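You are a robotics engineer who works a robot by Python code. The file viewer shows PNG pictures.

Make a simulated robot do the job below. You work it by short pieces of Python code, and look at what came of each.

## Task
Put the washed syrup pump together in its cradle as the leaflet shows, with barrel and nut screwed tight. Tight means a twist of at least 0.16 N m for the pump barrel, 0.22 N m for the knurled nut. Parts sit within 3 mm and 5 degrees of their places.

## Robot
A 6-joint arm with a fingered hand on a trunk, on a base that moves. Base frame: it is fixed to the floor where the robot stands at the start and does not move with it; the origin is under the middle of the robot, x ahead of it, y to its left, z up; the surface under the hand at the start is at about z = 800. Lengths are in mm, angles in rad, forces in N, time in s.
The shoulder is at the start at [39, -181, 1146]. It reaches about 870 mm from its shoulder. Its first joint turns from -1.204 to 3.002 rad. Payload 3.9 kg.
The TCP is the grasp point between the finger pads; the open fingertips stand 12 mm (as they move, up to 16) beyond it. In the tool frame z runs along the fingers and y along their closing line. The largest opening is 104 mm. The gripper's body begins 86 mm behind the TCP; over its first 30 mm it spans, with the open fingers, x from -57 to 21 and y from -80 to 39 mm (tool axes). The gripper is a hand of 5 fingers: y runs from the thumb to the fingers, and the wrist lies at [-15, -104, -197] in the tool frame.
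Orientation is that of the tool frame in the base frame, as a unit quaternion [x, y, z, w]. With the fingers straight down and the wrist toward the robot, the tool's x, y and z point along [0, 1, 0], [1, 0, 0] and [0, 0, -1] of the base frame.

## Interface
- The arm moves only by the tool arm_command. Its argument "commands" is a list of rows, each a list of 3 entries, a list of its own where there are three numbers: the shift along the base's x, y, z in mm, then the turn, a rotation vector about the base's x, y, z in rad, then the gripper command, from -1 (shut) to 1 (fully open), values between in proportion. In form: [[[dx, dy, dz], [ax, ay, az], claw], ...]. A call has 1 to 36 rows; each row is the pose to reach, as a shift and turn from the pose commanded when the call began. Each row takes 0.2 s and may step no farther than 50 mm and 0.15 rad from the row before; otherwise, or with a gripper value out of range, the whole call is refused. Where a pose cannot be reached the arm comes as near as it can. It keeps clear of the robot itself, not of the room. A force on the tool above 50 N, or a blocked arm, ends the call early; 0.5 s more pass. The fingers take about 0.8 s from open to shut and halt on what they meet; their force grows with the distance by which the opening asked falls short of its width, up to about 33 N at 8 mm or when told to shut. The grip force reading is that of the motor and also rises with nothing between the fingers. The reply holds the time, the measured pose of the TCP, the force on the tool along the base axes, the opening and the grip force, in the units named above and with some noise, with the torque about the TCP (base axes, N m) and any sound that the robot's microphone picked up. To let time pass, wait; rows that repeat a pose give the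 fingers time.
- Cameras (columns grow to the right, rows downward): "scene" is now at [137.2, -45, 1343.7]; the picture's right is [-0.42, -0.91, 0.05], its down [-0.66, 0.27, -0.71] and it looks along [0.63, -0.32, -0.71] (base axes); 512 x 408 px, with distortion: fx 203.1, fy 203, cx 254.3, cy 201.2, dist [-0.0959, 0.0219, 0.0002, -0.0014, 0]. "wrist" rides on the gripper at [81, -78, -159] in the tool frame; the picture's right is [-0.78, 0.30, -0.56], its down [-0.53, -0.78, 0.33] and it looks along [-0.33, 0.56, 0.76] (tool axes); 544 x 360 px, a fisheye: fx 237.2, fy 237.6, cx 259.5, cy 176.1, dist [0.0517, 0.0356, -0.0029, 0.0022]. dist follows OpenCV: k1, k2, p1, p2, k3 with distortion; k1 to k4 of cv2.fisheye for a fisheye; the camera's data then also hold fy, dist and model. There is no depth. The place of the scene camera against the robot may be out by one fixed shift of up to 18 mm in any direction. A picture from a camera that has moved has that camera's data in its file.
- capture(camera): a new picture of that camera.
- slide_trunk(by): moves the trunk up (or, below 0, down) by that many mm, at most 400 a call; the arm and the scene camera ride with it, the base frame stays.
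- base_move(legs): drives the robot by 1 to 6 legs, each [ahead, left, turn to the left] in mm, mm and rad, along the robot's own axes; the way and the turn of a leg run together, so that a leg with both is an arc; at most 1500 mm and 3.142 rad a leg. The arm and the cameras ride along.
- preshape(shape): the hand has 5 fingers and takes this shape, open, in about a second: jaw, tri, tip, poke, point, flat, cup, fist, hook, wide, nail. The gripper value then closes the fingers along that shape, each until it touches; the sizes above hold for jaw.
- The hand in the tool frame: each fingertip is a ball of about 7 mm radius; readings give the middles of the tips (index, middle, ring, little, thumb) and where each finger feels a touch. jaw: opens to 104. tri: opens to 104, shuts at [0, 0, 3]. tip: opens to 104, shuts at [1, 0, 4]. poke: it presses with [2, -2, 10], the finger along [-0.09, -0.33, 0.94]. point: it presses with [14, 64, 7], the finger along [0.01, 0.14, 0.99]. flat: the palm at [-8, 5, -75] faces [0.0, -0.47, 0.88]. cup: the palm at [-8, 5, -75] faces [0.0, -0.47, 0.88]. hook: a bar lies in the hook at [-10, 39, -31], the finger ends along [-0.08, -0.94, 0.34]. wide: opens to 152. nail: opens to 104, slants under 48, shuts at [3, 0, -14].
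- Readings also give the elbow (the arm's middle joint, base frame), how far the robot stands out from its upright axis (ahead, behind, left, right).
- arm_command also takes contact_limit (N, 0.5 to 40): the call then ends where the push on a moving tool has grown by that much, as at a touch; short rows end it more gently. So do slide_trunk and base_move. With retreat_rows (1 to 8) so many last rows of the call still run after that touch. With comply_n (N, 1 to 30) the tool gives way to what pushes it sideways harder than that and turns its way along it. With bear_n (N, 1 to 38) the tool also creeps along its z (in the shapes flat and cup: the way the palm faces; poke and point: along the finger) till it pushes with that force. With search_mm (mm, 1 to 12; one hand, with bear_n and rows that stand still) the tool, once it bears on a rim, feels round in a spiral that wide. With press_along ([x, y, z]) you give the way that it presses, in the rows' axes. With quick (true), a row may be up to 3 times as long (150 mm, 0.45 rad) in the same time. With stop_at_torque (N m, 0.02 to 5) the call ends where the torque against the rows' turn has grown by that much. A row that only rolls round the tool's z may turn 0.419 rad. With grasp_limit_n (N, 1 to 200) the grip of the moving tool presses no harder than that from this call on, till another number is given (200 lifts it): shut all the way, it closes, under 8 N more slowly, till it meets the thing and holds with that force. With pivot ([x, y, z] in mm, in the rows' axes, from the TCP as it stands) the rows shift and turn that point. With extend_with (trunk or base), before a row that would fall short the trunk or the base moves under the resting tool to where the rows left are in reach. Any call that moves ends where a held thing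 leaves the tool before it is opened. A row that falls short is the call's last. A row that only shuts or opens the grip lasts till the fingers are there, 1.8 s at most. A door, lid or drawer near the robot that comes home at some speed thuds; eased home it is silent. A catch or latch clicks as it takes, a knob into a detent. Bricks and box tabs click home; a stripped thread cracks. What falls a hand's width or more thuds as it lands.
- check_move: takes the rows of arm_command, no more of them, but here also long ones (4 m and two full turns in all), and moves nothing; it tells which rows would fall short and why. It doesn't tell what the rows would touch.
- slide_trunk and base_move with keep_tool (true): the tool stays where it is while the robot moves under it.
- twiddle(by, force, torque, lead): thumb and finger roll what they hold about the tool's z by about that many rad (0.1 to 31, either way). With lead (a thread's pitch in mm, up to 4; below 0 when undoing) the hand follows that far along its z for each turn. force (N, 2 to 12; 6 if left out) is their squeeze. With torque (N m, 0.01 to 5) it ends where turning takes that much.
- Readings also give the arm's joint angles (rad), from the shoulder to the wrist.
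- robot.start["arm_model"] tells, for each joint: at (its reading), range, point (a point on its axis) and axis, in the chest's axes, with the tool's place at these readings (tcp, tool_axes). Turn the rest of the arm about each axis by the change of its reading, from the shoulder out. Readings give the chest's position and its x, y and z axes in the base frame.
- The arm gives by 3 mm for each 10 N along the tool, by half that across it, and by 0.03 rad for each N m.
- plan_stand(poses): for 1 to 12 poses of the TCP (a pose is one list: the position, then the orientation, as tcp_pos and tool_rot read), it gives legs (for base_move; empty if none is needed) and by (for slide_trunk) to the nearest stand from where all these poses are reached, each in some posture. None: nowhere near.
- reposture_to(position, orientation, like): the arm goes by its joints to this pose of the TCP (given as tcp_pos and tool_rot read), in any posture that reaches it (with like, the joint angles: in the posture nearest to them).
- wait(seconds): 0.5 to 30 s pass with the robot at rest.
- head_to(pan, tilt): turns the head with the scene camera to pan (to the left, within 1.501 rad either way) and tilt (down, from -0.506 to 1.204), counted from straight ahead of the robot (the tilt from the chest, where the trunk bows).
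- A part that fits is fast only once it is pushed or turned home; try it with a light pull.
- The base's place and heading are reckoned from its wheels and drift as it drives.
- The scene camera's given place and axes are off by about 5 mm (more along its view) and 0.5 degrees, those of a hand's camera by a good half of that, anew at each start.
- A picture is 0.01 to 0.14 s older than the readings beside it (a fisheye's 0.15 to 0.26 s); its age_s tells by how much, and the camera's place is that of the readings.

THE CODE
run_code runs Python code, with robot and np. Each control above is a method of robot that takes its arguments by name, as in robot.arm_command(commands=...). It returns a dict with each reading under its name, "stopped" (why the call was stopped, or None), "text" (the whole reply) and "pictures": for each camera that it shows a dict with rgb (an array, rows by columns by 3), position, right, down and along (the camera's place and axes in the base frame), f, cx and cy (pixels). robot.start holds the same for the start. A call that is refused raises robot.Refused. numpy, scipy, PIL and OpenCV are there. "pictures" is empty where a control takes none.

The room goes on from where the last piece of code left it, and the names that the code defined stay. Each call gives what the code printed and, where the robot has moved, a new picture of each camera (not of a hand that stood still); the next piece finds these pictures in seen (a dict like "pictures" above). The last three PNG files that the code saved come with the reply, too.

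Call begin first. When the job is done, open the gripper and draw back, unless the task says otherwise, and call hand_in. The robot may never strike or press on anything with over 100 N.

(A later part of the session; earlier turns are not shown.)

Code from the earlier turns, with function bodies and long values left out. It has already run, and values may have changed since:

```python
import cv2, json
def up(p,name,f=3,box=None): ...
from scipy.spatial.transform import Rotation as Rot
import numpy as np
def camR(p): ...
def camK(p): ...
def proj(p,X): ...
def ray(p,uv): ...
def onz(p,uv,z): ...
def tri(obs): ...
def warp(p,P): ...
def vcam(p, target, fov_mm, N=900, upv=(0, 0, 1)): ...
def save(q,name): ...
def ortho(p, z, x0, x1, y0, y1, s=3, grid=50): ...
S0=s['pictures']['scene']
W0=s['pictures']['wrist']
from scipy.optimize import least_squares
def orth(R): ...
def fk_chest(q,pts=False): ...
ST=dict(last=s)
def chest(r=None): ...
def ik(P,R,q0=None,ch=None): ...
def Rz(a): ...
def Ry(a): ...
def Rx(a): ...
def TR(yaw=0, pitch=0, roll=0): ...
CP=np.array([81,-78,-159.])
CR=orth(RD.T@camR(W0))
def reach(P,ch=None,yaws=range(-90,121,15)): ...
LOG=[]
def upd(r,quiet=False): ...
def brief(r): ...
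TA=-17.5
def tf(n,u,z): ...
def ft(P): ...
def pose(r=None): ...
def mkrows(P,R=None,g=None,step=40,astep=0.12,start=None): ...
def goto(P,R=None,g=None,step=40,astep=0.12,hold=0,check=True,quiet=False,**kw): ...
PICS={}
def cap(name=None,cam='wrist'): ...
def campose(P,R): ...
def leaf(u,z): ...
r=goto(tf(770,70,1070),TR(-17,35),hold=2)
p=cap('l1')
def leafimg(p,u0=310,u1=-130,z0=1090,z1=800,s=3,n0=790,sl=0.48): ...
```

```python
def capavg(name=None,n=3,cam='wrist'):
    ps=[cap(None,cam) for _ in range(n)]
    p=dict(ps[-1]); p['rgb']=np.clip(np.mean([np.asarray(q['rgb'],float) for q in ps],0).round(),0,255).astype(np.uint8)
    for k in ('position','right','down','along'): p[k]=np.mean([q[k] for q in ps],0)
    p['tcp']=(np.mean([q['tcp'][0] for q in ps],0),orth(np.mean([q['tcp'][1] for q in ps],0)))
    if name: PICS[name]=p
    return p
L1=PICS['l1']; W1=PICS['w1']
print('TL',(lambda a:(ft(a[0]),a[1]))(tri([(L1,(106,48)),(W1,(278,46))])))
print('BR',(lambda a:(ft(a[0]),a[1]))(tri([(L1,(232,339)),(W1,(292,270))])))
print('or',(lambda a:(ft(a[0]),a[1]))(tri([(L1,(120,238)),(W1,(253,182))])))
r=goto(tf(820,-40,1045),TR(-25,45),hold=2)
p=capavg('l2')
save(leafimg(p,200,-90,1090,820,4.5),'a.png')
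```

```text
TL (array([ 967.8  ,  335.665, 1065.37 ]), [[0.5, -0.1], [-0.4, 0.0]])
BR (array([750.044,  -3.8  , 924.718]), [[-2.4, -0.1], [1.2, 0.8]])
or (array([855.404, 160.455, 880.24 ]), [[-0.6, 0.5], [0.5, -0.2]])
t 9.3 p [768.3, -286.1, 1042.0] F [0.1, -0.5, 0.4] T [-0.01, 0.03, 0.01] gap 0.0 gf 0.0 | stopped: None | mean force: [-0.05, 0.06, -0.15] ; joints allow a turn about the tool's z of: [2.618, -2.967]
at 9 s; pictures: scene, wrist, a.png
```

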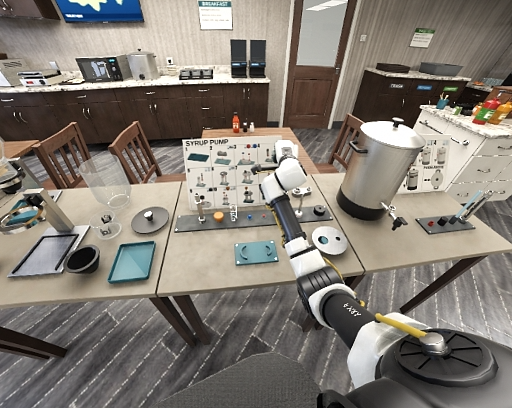

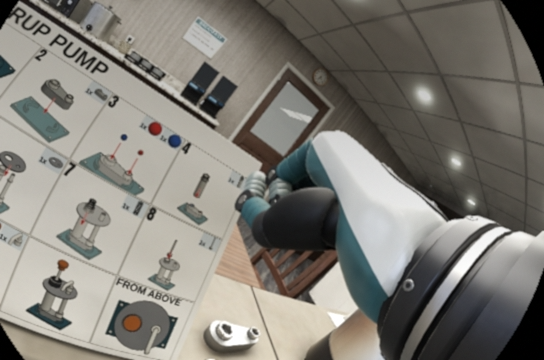

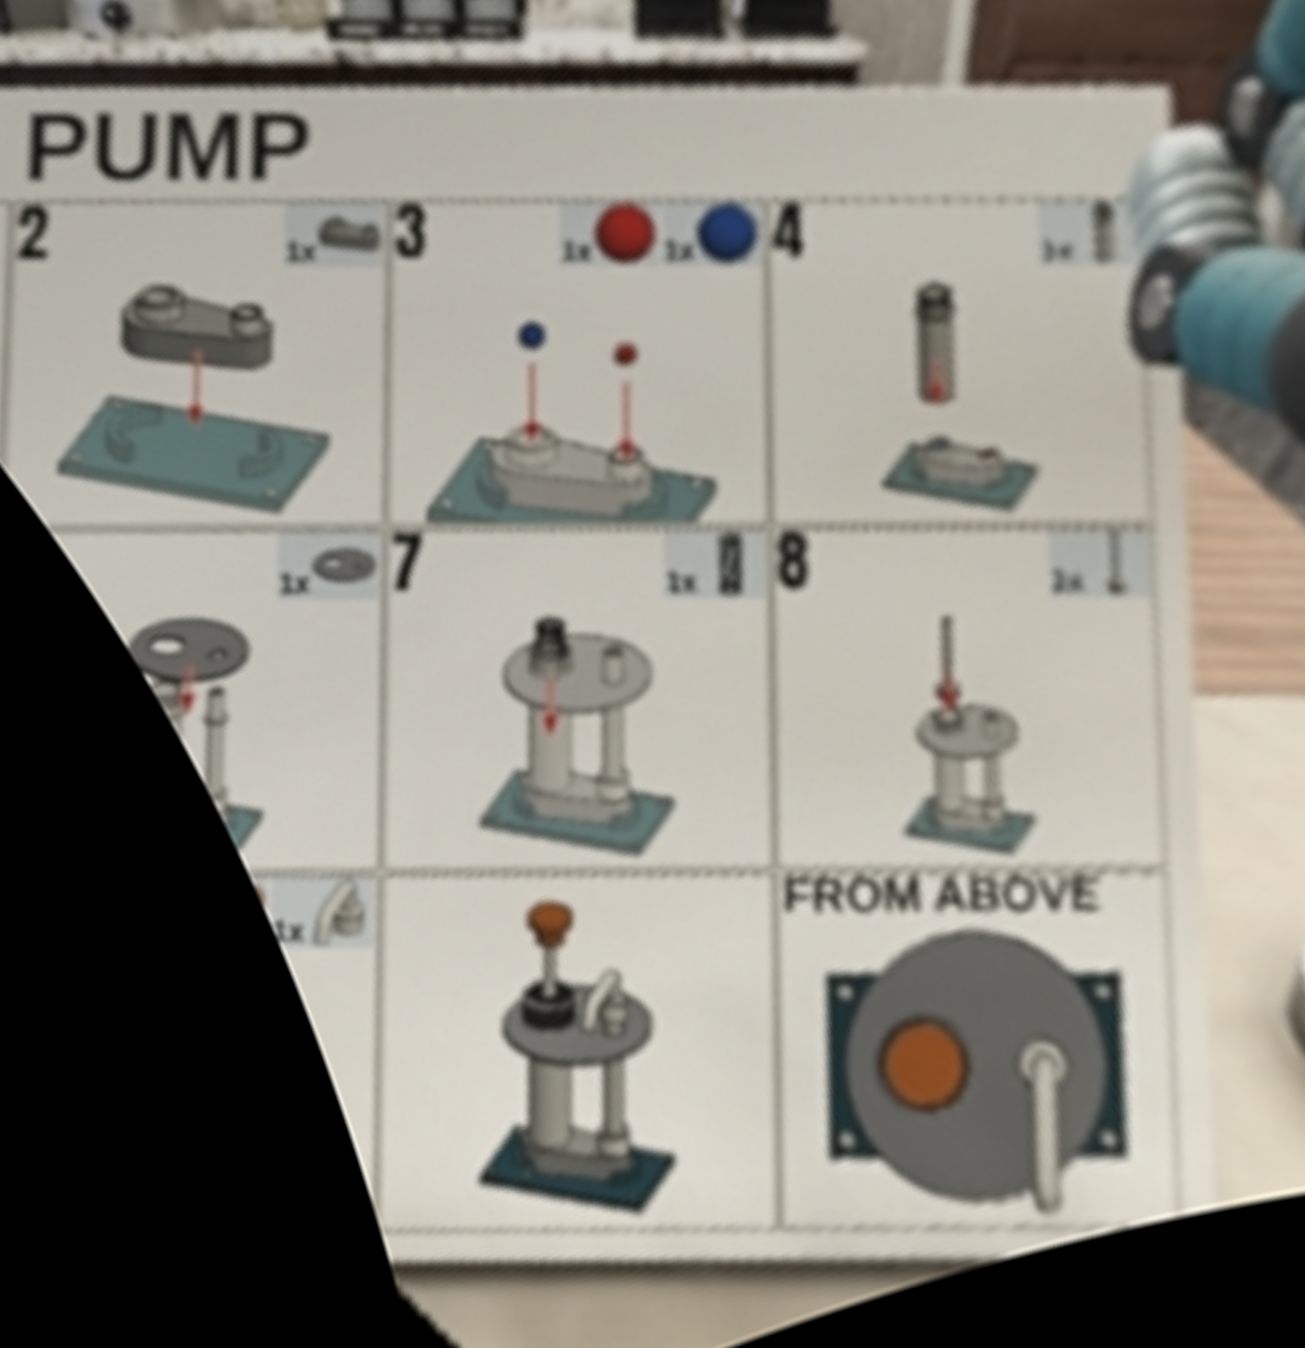

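```python
r=goto(tf(825,140,1035),TR(-17,35),hold=2)
p=capavg('l3')
save(leafimg(p,330,40,1090,820,4.5,n0=800),'a.png')
```

```text
t 11.1 p [830.6, -113.3, 1034.6] F [-0.3, 0.5, -0.5] T [-0.03, -0.01, 0.0] gap 0.0 gf 0.2 | stopped: None | mean force: [-0.04, 0.37, 0.05] ; joints allow a turn about the tool's z of: [1.396, -1.92]
at 11 s; pictures: scene, wrist, a.png
```

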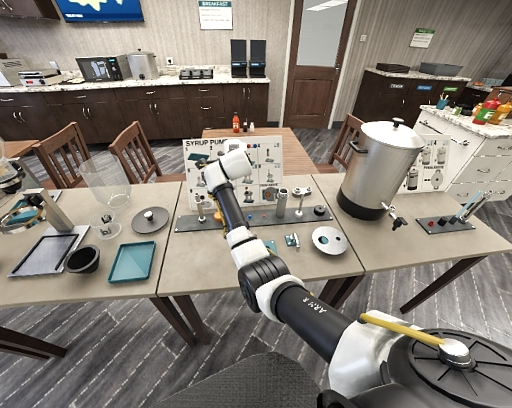

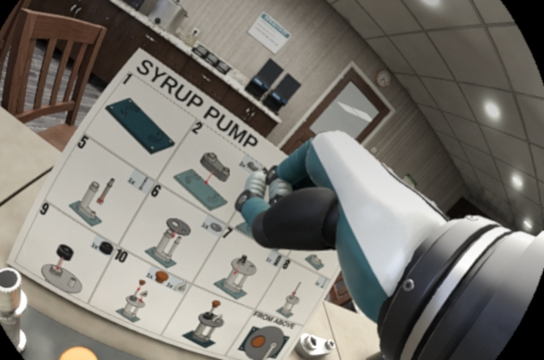

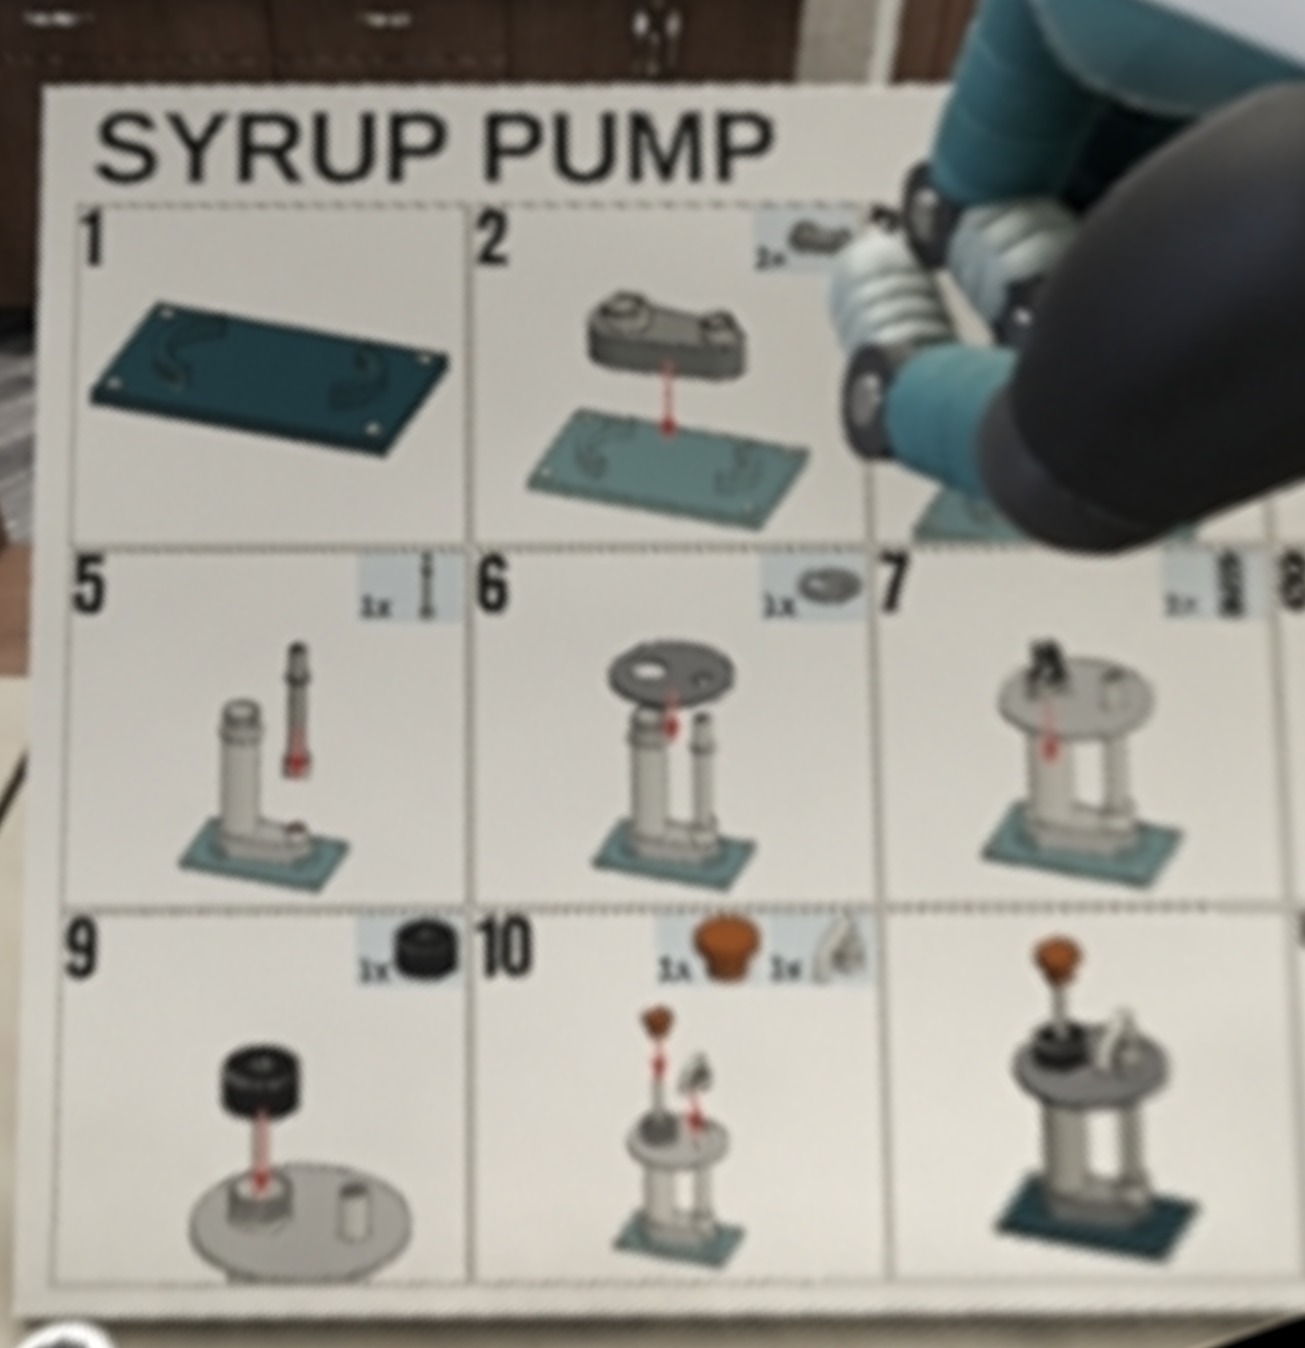

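```python
views=[('v1',640,170,1030,-17,0),('v2',640,50,1030,-17,0),('v3',680,-130,1030,-17,0),('v4',640,-250,1030,-17,0),('v5',560,-220,1000,-40,0),('v6',600,-100,1010,20,0)]
for nm,n,u,z,yaw,pit in views:
    r=goto(tf(n,u,z),TR(yaw,pit),hold=3,quiet=True)
    if r is None: print(nm,'skipped'); continue
    capavg(nm); print(nm,ft(pose()[0]),r['stopped'])
def sheet(names,name='a.png',cols=2,f=1.5):
    ims=[cv2.resize(np.asarray(PICS[n]['rgb']),None,fx=f,fy=f,interpolation=cv2.INTER_CUBIC) for n in names if n in PICS]
    while len(ims)%cols: ims.append(np.zeros_like(ims[0]))
    save(np.vstack([np.hstack(ims[i:i+cols]) for i in range(0,len(ims),cols)]),name)
sheet([v[0] for v in views])
```

```text
v1 [ 639.953  165.497 1032.1  ] None
v2 [ 639.135   53.361 1029.3  ] None
v3 [ 680.936 -129.429 1029.5  ] None
NOT MOVED: would fall short: row 4, 5, 6, 7 (row 4: the arm can't take that pose from this posture; short by 35.0 mm and 0.0 rad; the last pose is in reach with the trunk moved by 100.0 mm; with extend_with the robot looks for a place from which the rows are in reach)
v4 skipped
NOT MOVED: would fall short: row 3, 4, 5, 6, 7 (row 3: the arm can't take that pose from this posture; short by 40.0 mm and 0.105 rad; the last pose is in reach with the trunk moved by -300.0 mm; with extend_with the robot looks for a place from which the rows are in reach)
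v5 skipped
v6 [ 599.282  -99.917 1011.2  ] None
at 19 s; pictures: scene, wrist, a.png
```

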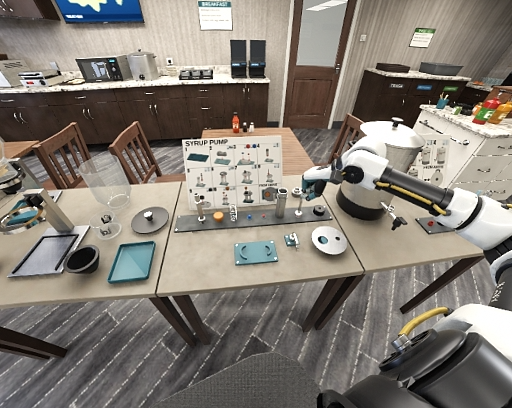

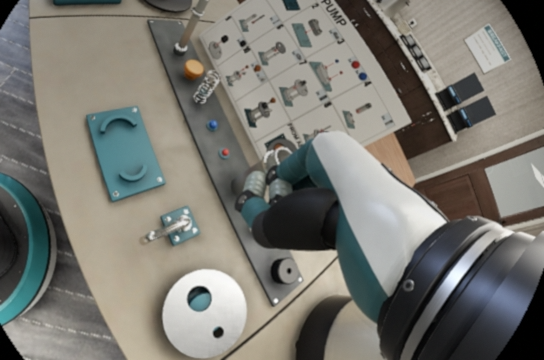

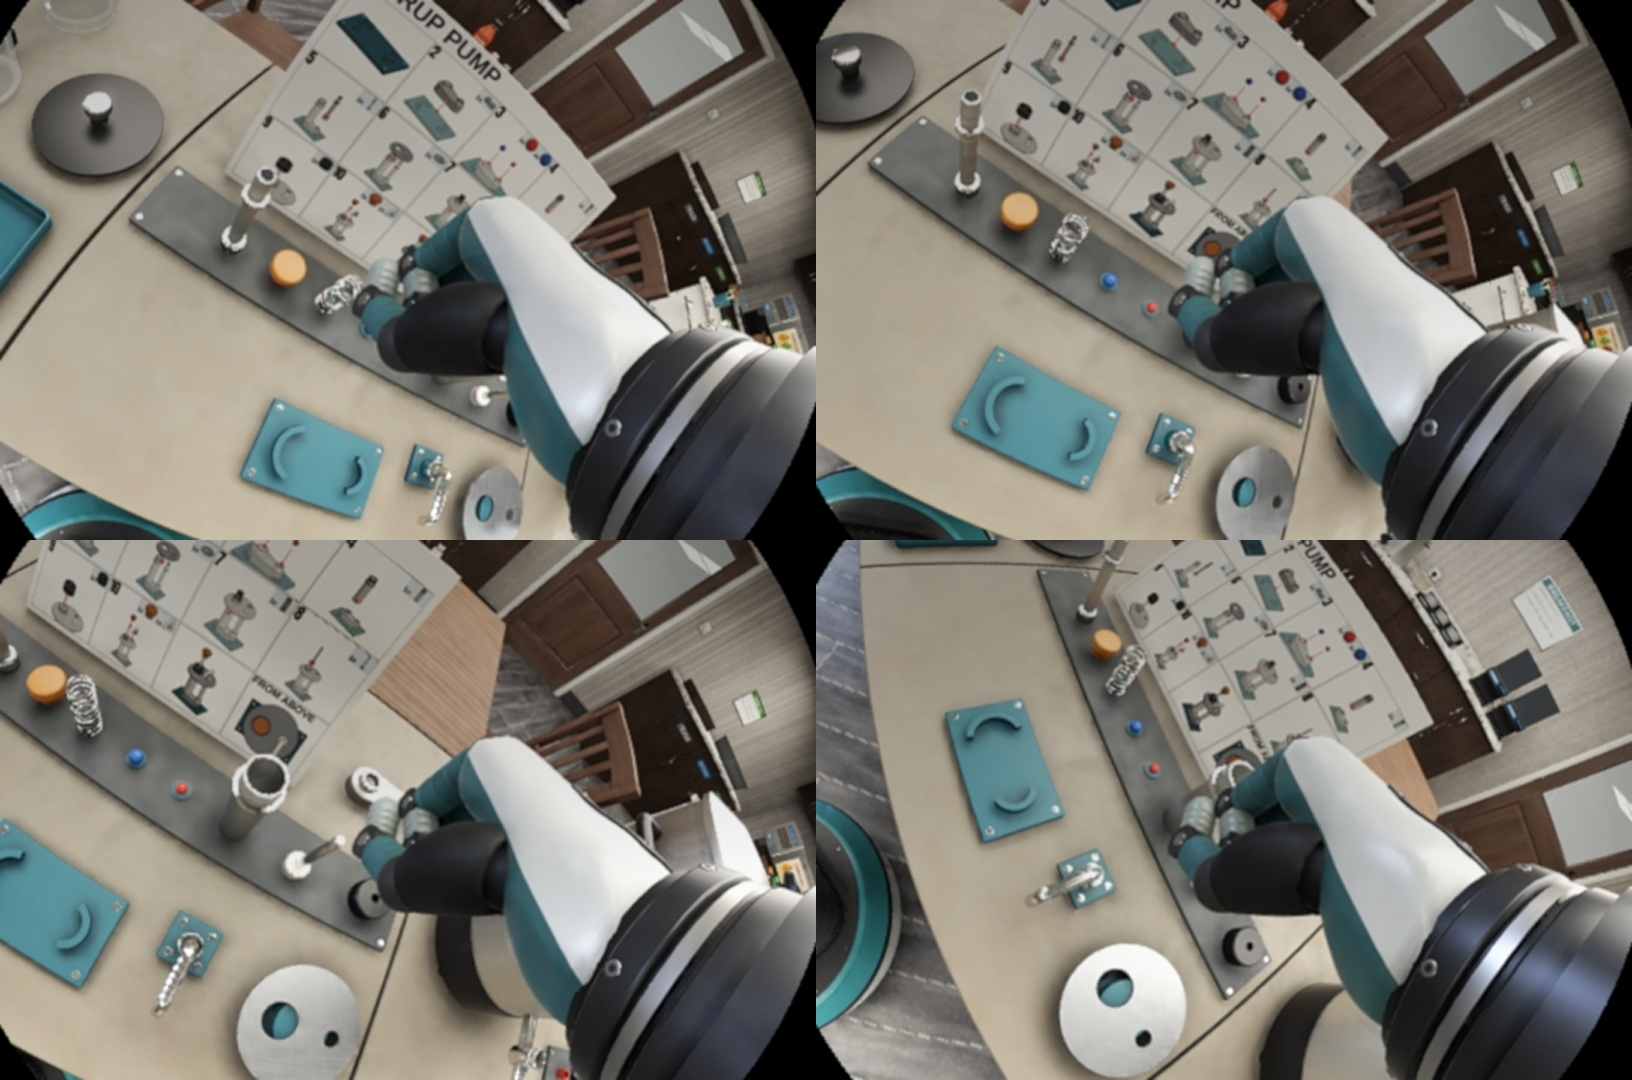

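```python
def T3(obs):
    X,e=tri([(PICS[n] if isinstance(n,str) else n,uv) for n,uv in obs]); return ft(X),e
def sh(i,x,y,f=1.5,cols=2): return ((x-(i%cols)*544*f+.5)/f-.5,(y-(i//cols)*360*f+.5)/f-.5)
print('urn knob',T3([(S0,(370,79)),('s1',(398,120))]))
print('urn lid L',T3([(S0,(330,89)),('s1',(360,128))]))
print('urn handle',T3([(S0,(319,106)),('s1',(351,142))]))
print('urn tap',T3([(S0,(361,186)),('s1',(391,214))]))
print('tube top',T3([('v1',sh(0,267,175)),('v2',sh(1,971,97))]))
print('knob top',T3([('v1',sh(0,288,265)),('v2',sh(1,1020,208)),('v3',sh(2,47,681)),('v6',sh(3,1107,641))]))
print('blue',T3([('v2',sh(1,1109,280)),('v3',sh(2,137,758)),('v6',sh(3,1135,727))]))
print('red',T3([('v2',sh(1,1152,308)),('v3',sh(2,181,789)),('v6',sh(3,1154,769))]))
print('barrel top',T3([('v3',sh(2,263,776)),('w1',(312,291))]))
print('rod top',T3([('v3',sh(2,340,840)),('s1',(302,189))]))
print('nut hole',T3([('v2',sh(1,1301,388)),('v3',sh(2,376,899)),('v6',sh(3,1249,946))]))
print('lid small hole',T3([('v1',sh(0,509,514)),('v2',sh(1,1278,500)),('v3',sh(2,331,1039)),('v6',sh(3,1143,1039))]))
print('spout tip',T3([('v1',sh(0,430,521)),('v2',sh(1,1171,498)),('v3',sh(2,159,1010)),('v6',sh(3,1034,899))]))
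print('cr NL',T3([('v1',sh(0,251,472)),('v2',sh(1,963,423)),('v6',sh(3,955,716))]))
print('cr FR',T3([('v1',sh(0,376,452)),('v2',sh(1,1112,414)),('v3',sh(2,118,906)),('v6',sh(3,1055,809))]))
print('body boss',T3([('v3',sh(2,369,777)),('l2',(223,329)),('l1',(271,317))]))
print(ST['last']['elbow'],ft(ST['last']['elbow']))
```

```text
urn knob (array([ 777.166, -449.569, 1212.902]), [[0.1, -0.1], [-0.1, 0.1]])
urn lid L (array([ 844.522, -358.265, 1157.364]), [[-0.3, 0.4], [0.3, -0.3]])
urn handle (array([ 827.933, -326.361, 1105.778]), [[0.1, -0.1], [-0.1, 0.1]])
urn tap (array([ 598.144, -438.588,  926.677]), [[-0.5, 0.5], [0.4, -0.5]])
tube top (array([738.178, 271.077, 952.18 ]), [[0.1, -0.2], [-0.1, 0.2]])
knob top (array([742.718, 204.201, 831.816]), [[0.3, -0.2], [-1.0, 0.3], [-0.6, 0.2], [0.9, 0.4]])
blue (array([738.469,  76.408, 814.687]), [[-0.3, 0.1], [-0.6, 0.0], [0.7, 0.4]])
red (array([736.106,  16.002, 817.744]), [[-0.3, -0.2], [0.0, 0.7], [0.5, -0.3]])
barrel top (array([734.947, -49.417, 946.538]), [[0.1, -0.2], [-0.1, 0.1]])
rod top (array([ 706.881, -111.114,  983.312]), [[-2.3, -2.4], [0.9, 0.0]])
nut hole (array([ 736.002, -227.269,  838.29 ]), [[-0.4, -0.4], [-0.6, 1.0], [1.1, 0.1]])
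lid small hole (array([ 576.334, -240.386,  828.785]), [[0.1, -0.7], [-1.0, 0.9], [0.3, 1.0], [1.3, -0.5]])
spout tip (array([543.327, -72.587, 845.382]), [[0.4, -0.9], [-1.8, 0.9], [-0.0, 2.3], [2.2, -0.5]])
cr NL (array([531.448, 137.991, 809.805]), [[0.7, -0.6], [-0.6, 0.2], [-0.4, 0.1]])
cr FR (array([604.225,   6.184, 807.67 ]), [[0.5, -1.5], [-0.8, 1.0], [-1.1, 0.9], [0.9, 0.5]])
body boss (array([ 875.547, -160.099,  835.861]), [[-0.7, 0.8], [1.0, -1.4], [-0.5, 0.0]])
[135.9, -369.0, 1195.6] [ 240.571 -311.056 1195.6  ]
at 19 s; pictures: none, as the robot has not moved
```

```python
def armpts(q,ch=None):
    cp,cR=ch or chest(); p,R,pts=fk_chest(q,True)
    return [ft(cp+cR@x) for x in pts]+[ft(cp+cR@p)]
def info(P,R):
    q,e=ik(P,R); a=armpts(q); return q,round(e,1),'elbow',a[2].round(),'wrist',a[4].round()
views=[('v7',600,20,960,0,0),('v8',590,20,880,-17,0),('v9',600,40,880,-60,0),('v10',590,80,880,25,0),('v11',600,60,880,55,10),('v12',630,130,880,-17,40),('v13',630,220,880,-25,40),('v14',630,30,890,-17,45)]
for nm,n,u,z,yaw,pit in views: print(nm,*info(tf(n,u,z),TR(yaw,pit)))
```

```text
v7 [ 0.409  0.326  0.     2.06   0.317 -1.76   0.152] 0.0 elbow [278. -72. 947.] wrist [ 505.  -26. 1157.]
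v8 [ 0.26   0.146  0.     1.967 -0.045 -1.57   0.296] 0.0 elbow [222. -29. 916.] wrist [ 486.    4. 1077.]
v9 [ 0.419 -0.12   0.     1.671 -0.674 -1.666  0.872] 0.0 elbow [242.  70. 935.] wrist [ 513.  100. 1077.]
v10 [ 0.338  0.211  0.     1.925  0.455 -1.598 -0.275] 0.0 elbow [250. -42. 929.] wrist [ 523.   -2. 1077.]
v11 [ 0.366  0.513  0.     1.763  1.14  -1.47  -0.731] 0.0 elbow [ 276. -132.  965.] wrist [ 573.  -75. 1056.]
v12 [ 0.068 -0.245  0.     1.709 -0.847 -0.469  0.605] 0.0 elbow [124.  75. 909.] wrist [423. 113. 964.]
v13 [ 0.163 -0.401  0.     1.42  -1.579 -0.519  1.237] 7.3 elbow [137. 130. 931.] wrist [424. 227. 956.]
v14 [-0.051  0.092  0.     1.795 -0.777 -0.418  0.868] 0.0 elbow [121. -42. 898.] wrist [417.  13. 956.]
at 19 s; pictures: none, as the robot has not moved
```

```python
views=[('v7',600,20,1000,0,0),('v8',590,20,880,-17,0),('v9',600,40,880,-60,0),('v10',590,80,880,25,0),('v11',600,60,880,55,10),('v12',630,130,880,-17,40),('v13',630,200,870,-17,30),('v14',630,30,890,-17,45)]
for nm,n,u,z,yaw,pit in views:
    r=goto(tf(n,u,z),TR(yaw,pit),hold=3,quiet=True)
    if r is None: print(nm,'skipped'); continue
    capavg(nm); print(nm,ft(pose()[0]),r['stopped'],r['contact_force'])
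sheet([v[0] for v in views[:4]],'a.png');sheet([v[0] for v in views[4:]],'b.png')
```

```text
v7 [599.977  18.262 999.6  ] None [-0.3, 0.7, -0.7]
v8 [589.078  20.907 878.7  ] None [1.6, -1.2, -0.1]
v9 [600.906  42.252 880.4  ] None [1.1, -0.6, 0.2]
v10 [589.62   77.384 881.9  ] None [0.0, -0.5, -0.5]
v11 [601.929  62.286 878.7  ] None [0.0, 0.3, 0.2]
NOT MOVED: would fall short: row 10, 11, 12, 13, 14, 15 (row 10: the arm would meet the robot's body; short by 6.0 mm and 0.122 rad; another posture of the arm reaches the last pose; with extend_with the robot looks for a place from which the rows are in reach)
v12 skipped
NOT MOVED: would fall short: row 7, 8, 9, 10, 11, 12, 13, 14 (row 7: the arm would meet the robot's body; short by 3.0 mm and 0.035 rad; the last pose is in reach with the trunk moved by 100.0 mm; with extend_with the robot looks for a place from which the rows are in reach)
v13 skipped
v14 [627.917  28.749 890.3  ] None [0.8, -0.4, -0.4]
at 33 s; pictures: scene, wrist, a.png, b.png
```

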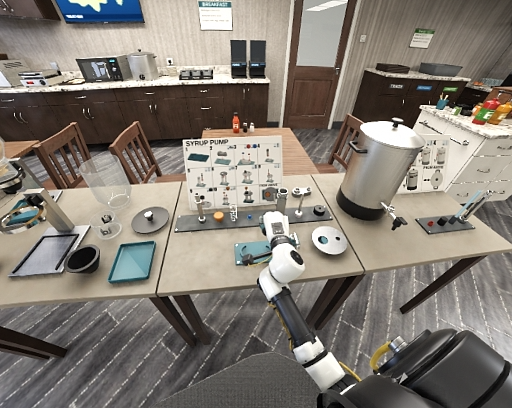

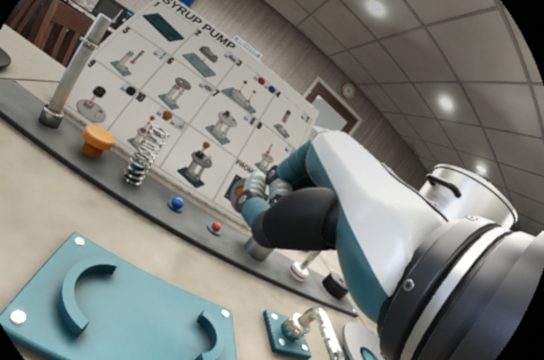

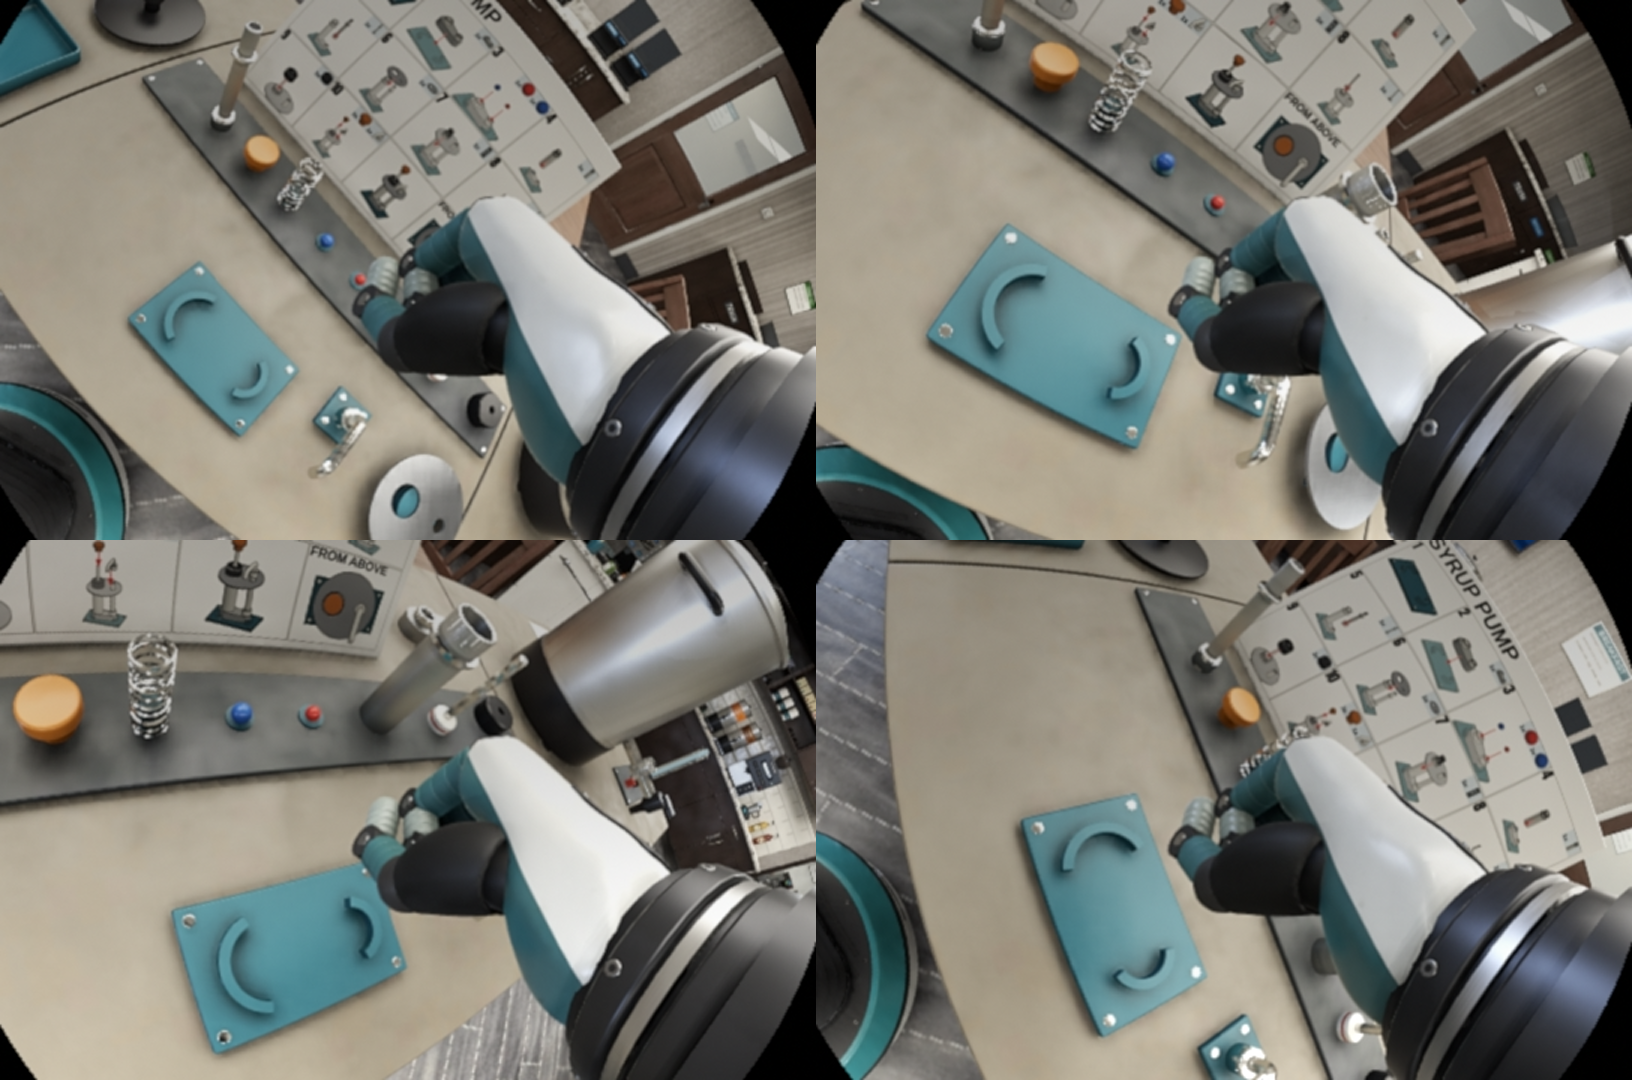

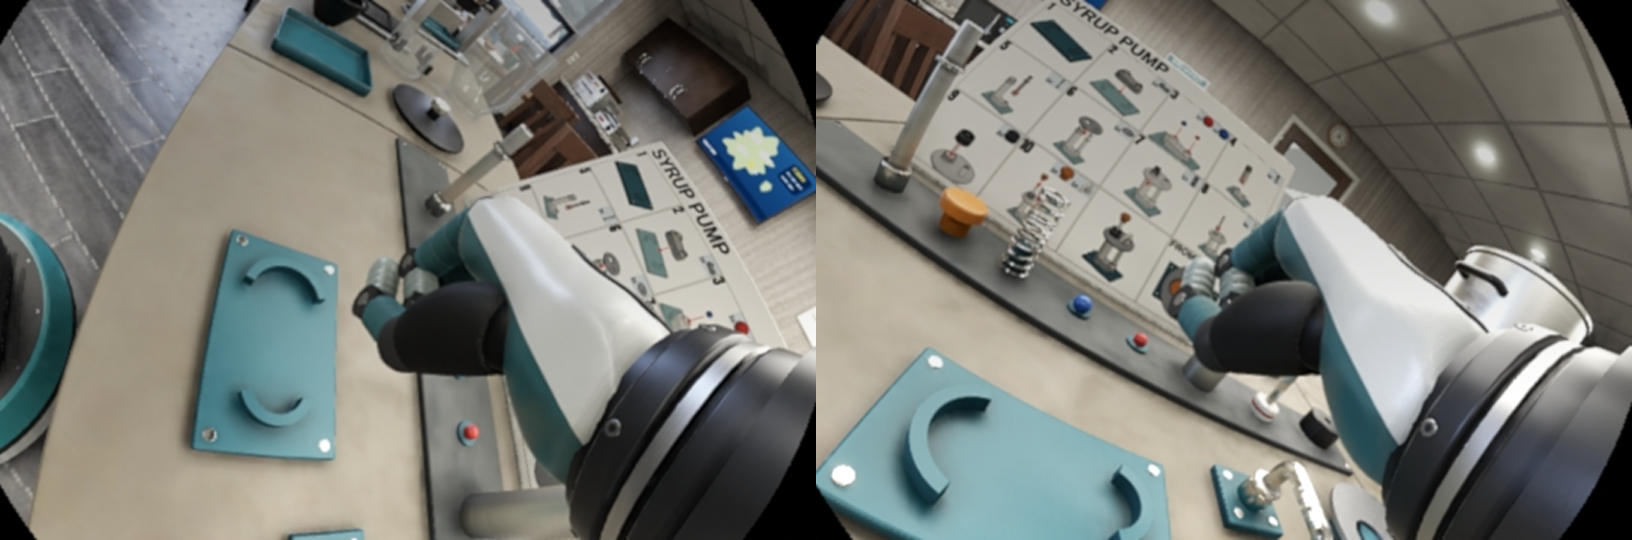

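```python
names=['w1','l1','l2','l3','v1','v2','v3','v6','v7','v8','v9','v10','v11','v14']
# camera pose as reported vs. tcp
for n in names:
    p=PICS[n]
    if 'tcp' in p:
        P,R=p['tcp']; print(n,R.T@(p['position']-P),np.degrees(Rot.from_matrix(CR.T@R.T@camR(p)).as_rotvec()))
def patch(p,X,ex,ey,half,res):
    g=np.arange(-half,half+1e-6,res)
    P=X+g[None,:,None]*ex+g[:,None,None]*ey
    return warp(p,P)
def inimg(p,X,m=8):
    uv=proj(p,X)[0]; return m<uv[0]<544-m and m<uv[1]<360-m and ((X-p['position'])@p['along'])>0
# hand mask (fist)
stack=np.stack([np.asarray(PICS[n]['rgb'],float) for n in names[1:]])
hm=np.zeros((360,544),np.uint8); cv2.fillPoly(hm,[np.array([(230,200),(243,168),(268,165),(305,130),(345,125),(440,212),(544,225),(544,360),(372,360),(330,255),(250,255)])],1)
def free(p,X):
    if not inimg(p,X): return False
    u,v=proj(p,X)[0]; return hm[int(v),int(u)]==0
print(T3([('l1',(240,172)),('l2',(156,128)),('v7',sh(0,528,89)),('v14',sh(1,1208,121))]))
print(T3([('l1',(211,310)),('l2',(131,323)),('v8',sh(1,1283,146)),('v9',sh(2,333,603))]))
print(T3([('l1',(43,215)),('l3',(65,251)),('v7',sh(0,290,76)),('v14',sh(1,965,137))]))
```

```text
l1 [  79.932  -78.297 -157.034] [ 0.123  0.004 -0.103]
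l2 [  80.844  -77.91  -158.802] [ 0.007 -0.043 -0.143]
l3 [  80.729  -80.34  -158.447] [ 0.193  0.144 -0.015]
v1 [  80.522  -79.88  -159.184] [ 0.127 -0.123 -0.122]
v2 [  78.863  -77.388 -159.831] [ 0.092 -0.033 -0.16 ]
v3 [  79.935  -77.272 -158.263] [ 0.211 -0.011 -0.083]
v6 [  81.006  -79.346 -158.224] [ 0.177 -0.041 -0.193]
v7 [  79.847  -78.9   -160.227] [ 0.172 -0.059  0.043]
v8 [  79.36   -77.029 -159.518] [ 0.037 -0.026 -0.054]
v9 [  79.504  -77.32  -159.097] [ 0.038  0.015 -0.315]
v10 [  81.208  -77.405 -157.1  ] [ 0.035  0.11  -0.025]
v11 [  82.553  -78.082 -158.163] [-0.069  0.148 -0.079]
v14 [  82.826  -77.343 -158.44 ] [ 0.011  0.219 -0.143]
(array([ 943.502,   60.862, 1033.53 ]), [[-0.5, -0.6], [-0.5, -0.2], [-0.1, 0.3], [0.7, 0.3]])
(array([833.867, -13.411, 850.725]), [[-1.2, -1.1], [1.0, 0.9], [-0.3, -0.4], [1.3, 0.5]])
(array([840.023, 274.433, 852.605]), [[-1.2, -0.6], [1.6, 1.0], [0.1, -0.6], [-0.1, 0.6]])
at 33 s; pictures: none, as the robot has not moved
```

```python
r=robot.capture(camera='wrist'); print(r.keys()); print(r['text'])
for i in range(6):
    r=robot.capture(camera='wrist'); p=r['pictures']['wrist']
    w=robot.wait(seconds=0.5)
    print(p['position'],p['along'],w['tcp_pos'],w['tool_rot'],w['joint angles'],w['chest position'])
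print(w['text'])
```

```text
dict_keys(['stopped', 'text', 'taken', 'pictures'])
taken
[471.9 -34.1 948.2] [ 0.793 -0.591 -0.147] [607.4, -161.5, 890.3] [0.742, 0.551, 0.226, 0.306] [-0.063, 0.098, 0.0, 1.817, -0.756, -0.428, 0.85] [65.4, 136.0, 1230.9]
[471.8 -34.2 948.2] [ 0.793 -0.591 -0.147] [607.4, -161.6, 890.3] [0.742, 0.551, 0.226, 0.306] [-0.063, 0.098, 0.0, 1.817, -0.756, -0.428, 0.85] [65.4, 136.0, 1230.9]
[471.8 -34.2 948.2] [ 0.793 -0.591 -0.147] [607.5, -161.6, 890.3] [0.742, 0.551, 0.226, 0.306] [-0.063, 0.098, 0.0, 1.817, -0.756, -0.428, 0.85] [65.4, 136.0, 1230.9]
[471.8 -34.2 948.2] [ 0.793 -0.591 -0.147] [607.5, -161.5, 890.3] [0.742, 0.551, 0.226, 0.306] [-0.063, 0.098, 0.0, 1.817, -0.756, -0.428, 0.85] [65.4, 136.0, 1230.9]
[471.8 -34.2 948.2] [ 0.793 -0.591 -0.147] [607.4, -161.5, 890.3] [0.742, 0.551, 0.226, 0.306] [-0.063, 0.098, 0.0, 1.817, -0.756, -0.428, 0.85] [65.4, 136.0, 1230.9]
[471.8 -34.2 948.2] [ 0.793 -0.591 -0.147] [607.5, -161.5, 890.3] [0.742, 0.551, 0.226, 0.306] [-0.063, 0.098, 0.0, 1.817, -0.756, -0.428, 0.85] [65.4, 136.0, 1230.9]
clock: 35.9
tcp_pos: [607.5, -161.5, 890.3]
tool_rot: [0.742, 0.551, 0.226, 0.306]
contact_force: [0.5, -0.2, -0.3]
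mean force: [0.01, -0.33, -0.05]
torque: [0.02, 0.0, -0.02]
finger_gap: 0.0
gripper_force: 0.0
shape: fist
fingertips: [[4.8, -5.2, -57.8], [-9.6, -6.9, -56.4], [-25.2, -9.8, -62.9], [-37.5, -9.7, -66.7], [19.4, 18.4, -18.9]]
joint angles: [-0.063, 0.098, 0.0, 1.817, -0.756, -0.428, 0.85]
elbow: [101.6, -74.6, 898.4]
trunk travel left (down, up): [-334.0, 123.0]
robot x, y, heading: [88.3, 140.6, 0.003]
stands out: [540.0, 318.0, 290.0, 347.0]
chest position: [65.4, 136.0, 1230.9]
chest axes: [[0.9991, 0.0009, -0.0414], [-0.0008, 1.0, 0.0023], [0.0414, -0.0022, 0.9991]]
head pan, tilt: [-0.433, 0.682]
at 36 s; pictures: scene, wrist
```

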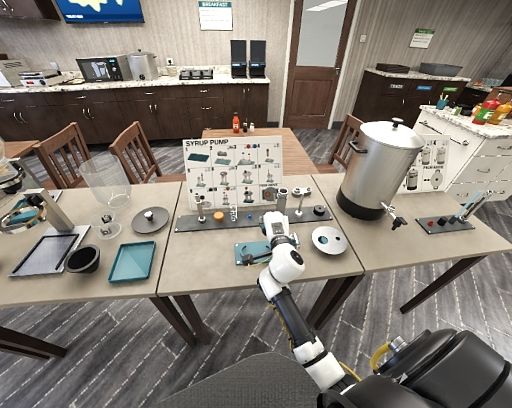

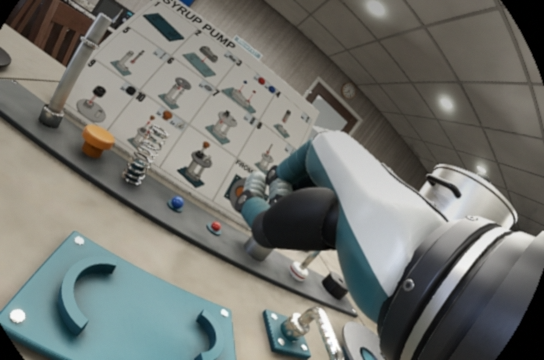

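```python
names=['l1','l2','l3','v1','v2','v3','v6','v7','v8','v9','v10','v11','v14']
A=tf(943.5,60.9,1033.5);B=tf(833.9,-13.4,850.7);C=tf(840,274.4,852.6)
nl=np.cross(C-B,A-B); nl/=np.linalg.norm(nl); lx=(B-C)/np.linalg.norm(B-C); ly=np.cross(nl,lx); 
if ly[2]>0: ly=-ly
def gray(im): return cv2.cvtColor(im,cv2.COLOR_RGB2GRAY).astype(np.float32)
def subpk(c):
    _,mx,_,(x,y)=cv2.minMaxLoc(c)
    if x in(0,c.shape[1]-1) or y in (0,c.shape[0]-1): return None,0
    dx=.5*(c[y,x-1]-c[y,x+1])/(c[y,x-1]-2*c[y,x]+c[y,x+1]); dy=.5*(c[y-1,x]-c[y+1,x])/(c[y-1,x]-2*c[y,x]+c[y+1,x])
    return np.array([x+dx,y+dy])-(np.array(c.shape[::-1])-1)/2,mx
OBS=[];PTS=[]
def allfree(p,X,ex,ey,h): return all(free(p,X+a*h*ex+b*h*ey) for a in(-1,0,1) for b in(-1,0,1))
for a in np.arange(-10,320,22):
  for b in np.arange(-240,10,22):
    X=C+a*lx+b*ly
    vis=[n for n in names if allfree(PICS[n],X,lx,ly,18)]
    if len(vis)<4: continue
    refs=[n for n in vis if n[0]=='l']
    if not refs: continue
    ref=min(refs,key=lambda n:np.linalg.norm(PICS[n]['position']-X))
    t=cv2.GaussianBlur(gray(patch(PICS[ref],X,lx,ly,16,.5)),(0,0),1.5)
    gx,gy=np.gradient(t); ev=np.linalg.eigvalsh(np.cov(np.stack([gx.ravel(),gy.ravel()])))
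    if ev[0]<1.5: continue
    o=[]
    for n in vis:
        d,mx=subpk(cv2.matchTemplate(gray(patch(PICS[n],X,lx,ly,23,.5)),t,cv2.TM_CCOEFF_NORMED))
        if mx>0.9: o.append((n,proj(PICS[n],X+.5*(d[0]*lx+d[1]*ly))[0]))
    if len(o)>=4:
        for n,uv in o: OBS.append((n,len(PTS),uv))
        PTS.append(X)
NL=len(PTS); print(NL,len(OBS))
ex_=tf(0,-1,0); ey_=tf(-1,0,0)
def screw(p,X,half=9):
    # centre of the non-teal spot
    Xc=X.copy()
    for it in range(3):
        im=patch(p,Xc,ex_,ey_,half,.25).astype(float)
        c=(im[...,1]+im[...,2])/2-im[...,0]
        g=np.arange(-half,half+1e-6,.25); rr=np.hypot(*np.meshgrid(g,g))
        red=im[...,0]; bg=np.median(red[(rr>5)&(rr<6.5)]); bc=np.median(c[(rr>5)&(rr<6.5)])
        w=np.clip((bc-c)/bc-.25,0,.4)*(rr<(5.8 if it else 6.5))
        if w.sum()<1: return None
        Xc=Xc+(w.sum(0)@g)/w.sum()*ex_+(w.sum(1)@g)/w.sum()*ey_
    return proj(p,Xc)[0]
def ballc(p,X,col):
    q=vcam(p,X,30,120); im=q['rgb'].astype(float)
    c=im[...,2]-(im[...,0]+im[...,1])/2-0.6*np.abs(im[...,1]-im[...,0]) if col=='b' else im[...,0]-(im[...,1]+im[...,2])/2
    m=(c>0.4*np.percentile(c,97)).astype(np.uint8)
    cs,_=cv2.findContours(m,0,1); 
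    if not cs: return None
    h=cv2.convexHull(max(cs,key=cv2.contourArea)); M=cv2.moments(h)
    return proj(p,q['position']+100*ray(q,(M['m10']/M['m00'],M['m01']/M['m00'])))[0], np.sqrt(M['m00']/np.pi)*.25
LM={'cNL':tf(531.4,138,808),'cFR':tf(604.2,6.2,808),'cFL':tf(604.2,138,808),'cNR':tf(531.4,6.2,808)}
for k,X in LM.items():
    for n in names:
        if allfree(PICS[n],X,ex_,ey_,8):
            uv=screw(PICS[n],X)
            if uv is not None: OBS.append((n,len(PTS),uv))
    PTS.append(X)
for col,X in (('b',tf(738.5,76.4,815)),('r',tf(736,16,817))):
    for n in names:
        if allfree(PICS[n],X,ex_,ey_,10):
            o=ballc(PICS[n],X,col)
            if o: OBS.append((n,len(PTS),o[0])); print(col,n,round(o[1],1),end='; ')
    PTS.append(X)
from scipy.sparse import lil_matrix
def corr(p,x,src='cam'):
    q=dict(p)
    if src=='cam': Rc=camR(p); pos=p['position']
    else: P,R=p['tcp']; Rc=R@CR; pos=P+R@CP
    q['position']=pos+Rc@x[:3]; Rn=Rc@Rot.from_rotvec(x[3:6]/200).as_matrix()
    q['right'],q['down'],q['along']=Rn.T
    return q
def BA(src):
    by={n:[(i,uv) for m,i,uv in OBS if m==n] for n in names}
    def res(x):
        X=x[6:].reshape(-1,3); o=[]
        for n in names:
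            if by[n]: o.append((proj(corr(PICS[n],x,src),X[[i for i,_ in by[n]]])-np.array([uv for _,uv in by[n]])).ravel())
        return np.concatenate(o)
    x0=np.r_[np.zeros(6),np.array(PTS).ravel()]
    o=least_squares(res,x0,loss='soft_l1',f_scale=.4,max_nfev=30)
    print('\n',src,'x',o.x[:6],'rms before',np.sqrt(np.mean(res(x0)**2)),'after',np.sqrt(np.mean(o.fun**2)),'med',np.median(abs(o.fun)))
    print(np.array([ft(X) for X in o.x[6:].reshape(-1,3)[NL:]]))
    return o
oc=BA('cam'); ot=BA('tcp')
```

```text
131 1020
b v2 8.3; b v3 8.4; b v6 8.3; b v7 8.2; b v8 7.9; b v9 8.0; b v14 7.7; r v2 6.2; r v3 6.0; r v6 6.2; r v8 6.1; r v9 6.1; r v11 6.1; r v14 5.9; 
 cam x [ 1.806  1.461  1.242 -0.407 -1.233 -0.783] rms before 1.0022620777850035 after 0.4588442900588172 med 0.20902962771783962
[[530.491 136.579 809.77 ]
 [601.88    5.419 809.429]
 [601.941 136.883 809.402]
 [530.41    5.454 809.77 ]
 [736.423  76.334 815.604]
 [736.097  16.427 815.04 ]]

 tcp x [ 2.908  0.171  0.617  0.414 -1.296 -0.524] rms before 1.0853665177443004 after 0.42583674567174745 med 0.20940502159235308
[[532.139 138.608 810.189]
 [603.001   6.741 811.325]
 [604.207 138.42  809.767]
 [531.717   7.176 810.849]
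 [737.827  77.603 817.959]
 [737.277  17.8   817.436]]
at 36 s; pictures: none, as the robot has not moved
```

```python
for src,o in (('cam',oc),('tcp',ot)):
    X=o.x[6:].reshape(-1,3); print(src)
    for n in names:
        q=corr(PICS[n],o.x,src)
        e1=np.array([proj(q,X[i])[0]-uv for m,i,uv in OBS if m==n and i<NL]); e2=np.array([proj(q,X[i])[0]-uv for m,i,uv in OBS if m==n and i>=NL])
        print(n,len(e1),e1.mean(0).round(2) if len(e1) else '',e1.std(0).round(2) if len(e1) else '','|',len(e2),e2.mean(0).round(2) if len(e2) else '',e2.std(0).round(2) if len(e2) else '')
for l in LOG[-12:]: print(l['tcp_pos'],l['joint angles'],(lambda a:(np.array(l['chest position'])+orth(np.array(l['chest axes']).T)@a[0]-l['tcp_pos']).round(1))(fk_chest(np.array(l['joint angles']))))
```

```text
cam
l1 112 [-0.5  -0.15] [0.3 0.1] | 0  
l2 83 [-0.26  0.02] [0.13 0.14] | 0  
l3 91 [ 1.37 -0.03] [0.23 0.14] | 0  
v1 85 [-0.02 -0.23] [0.15 0.1 ] | 4 [-0.19 -0.98] [0.53 0.19]
v2 101 [-0.48 -0.11] [0.12 0.05] | 6 [-0.57 -0.41] [0.15 0.1 ]
v3 63 [-0.07  0.3 ] [0.1 0.1] | 4 [-0.37  0.22] [0.16 0.11]
v6 104 [ 0.48 -0.18] [0.09 0.08] | 6 [ 0.13 -0.66] [0.08 0.23]
v7 95 [0.01 0.3 ] [0.08 0.1 ] | 5 [ 0.27 -0.3 ] [0.18 0.18]
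v8 29 [-0.49  0.12] [0.3  0.12] | 5 [-1.5   0.39] [0.14 0.11]
v9 8 [ 0.77 -0.43] [0.27 0.1 ] | 5 [ 0.53 -0.58] [0.17 0.14]
v10 96 [-0.33  0.14] [0.2  0.09] | 4 [-0.19  0.06] [0.18 0.14]
v11 38 [ 0.38 -0.01] [0.2  0.04] | 5 [-0.04  0.26] [0.22 0.48]
v14 115 [0.67 0.14] [0.32 0.12] | 4 [0.55 0.49] [0.28 0.19]
tcp
l1 112 [-0.28 -0.03] [0.12 0.17] | 0  
l2 83 [-0.39 -0.11] [0.23 0.3 ] | 0  
l3 91 [0.91 0.12] [0.17 0.1 ] | 0  
v1 85 [-0.84 -0.26] [0.35 0.22] | 4 [-1.08  0.12] [0.24 0.16]
v2 101 [ 0.16 -0.14] [0.18 0.09] | 6 [0.47 0.02] [0.06 0.2 ]
v3 63 [0.04 0.25] [0.1  0.11] | 4 [0.   0.09] [0.09 0.16]
v6 104 [-0.1  -0.08] [0.13 0.14] | 6 [-0.31  0.3 ] [0.1  0.22]
v7 95 [ 0.63 -0.03] [0.17 0.14] | 5 [ 0.41 -0.09] [0.1  0.13]
v8 29 [-0.15  0.22] [0.19 0.07] | 5 [-0.57  0.11] [0.17 0.11]
v9 8 [0.04 0.21] [0.29 0.08] | 5 [0.26 0.4 ] [0.3  0.16]
v10 96 [-0.55  0.2 ] [0.15 0.16] | 4 [ 0.17 -0.4 ] [0.22 0.47]
v11 38 [ 1.01 -0.14] [0.28 0.12] | 5 [0.33 0.75] [0.24 0.27]
v14 115 [0.29 0.01] [0.19 0.09] | 4 [-0.33 -1.3 ] [0.23 0.65]
[768.3, -286.1, 1042.0] [0.597, 0.291, 0.0, 1.436, -0.382, -0.679, 0.59] [-2.3  3.   2.5]
[830.6, -113.3, 1034.6] [0.812, -0.068, 0.0, 1.243, -0.482, -0.819, 0.4] [-2.9 -0.2  4.3]
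[660.1, -34.6, 1032.1] [0.784, -0.274, 0.0, 1.686, -0.466, -1.787, 0.166] [-2.1  1.5  2.7]
[625.6, -141.3, 1029.3] [0.705, 0.077, 0.0, 1.88, -0.106, -1.915, 0.204] [-2.3  0.5  2.5]
[610.5, -328.2, 1029.5] [0.599, 0.747, 0.0, 1.759, 0.569, -1.663, 0.354] [-2.6  0.5  4. ]
[541.5, -275.5, 1011.2] [0.04, 1.47, 0.0, 2.028, 1.4, -0.974, 0.124] [-3.8  0.3  2.8]
[577.7, -163.0, 999.6] [0.492, 0.361, 0.0, 2.107, 0.367, -1.878, 0.188] [-2.7  1.   5. ]
[568.1, -157.2, 878.7] [0.253, 0.15, 0.0, 1.981, -0.04, -1.578, 0.297] [-2.2  1.   3.9]
[585.8, -140.4, 880.4] [0.419, -0.117, 0.0, 1.686, -0.67, -1.677, 0.867] [-2.   0.4  2.5]
[585.6, -103.5, 881.9] [0.33, 0.229, 0.0, 1.944, 0.473, -1.602, -0.265] [-1.2  1.5  1.2]
[592.8, -121.6, 878.7] [0.354, 0.522, 0.0, 1.777, 1.147, -1.456, -0.721] [-3.2  0.3  1.8]
[607.5, -161.4, 890.3] [-0.063, 0.098, 0.0, 1.817, -0.757, -0.426, 0.852] [-1.6  1.8  3.4]
at 36 s; pictures: none, as the robot has not moved
```

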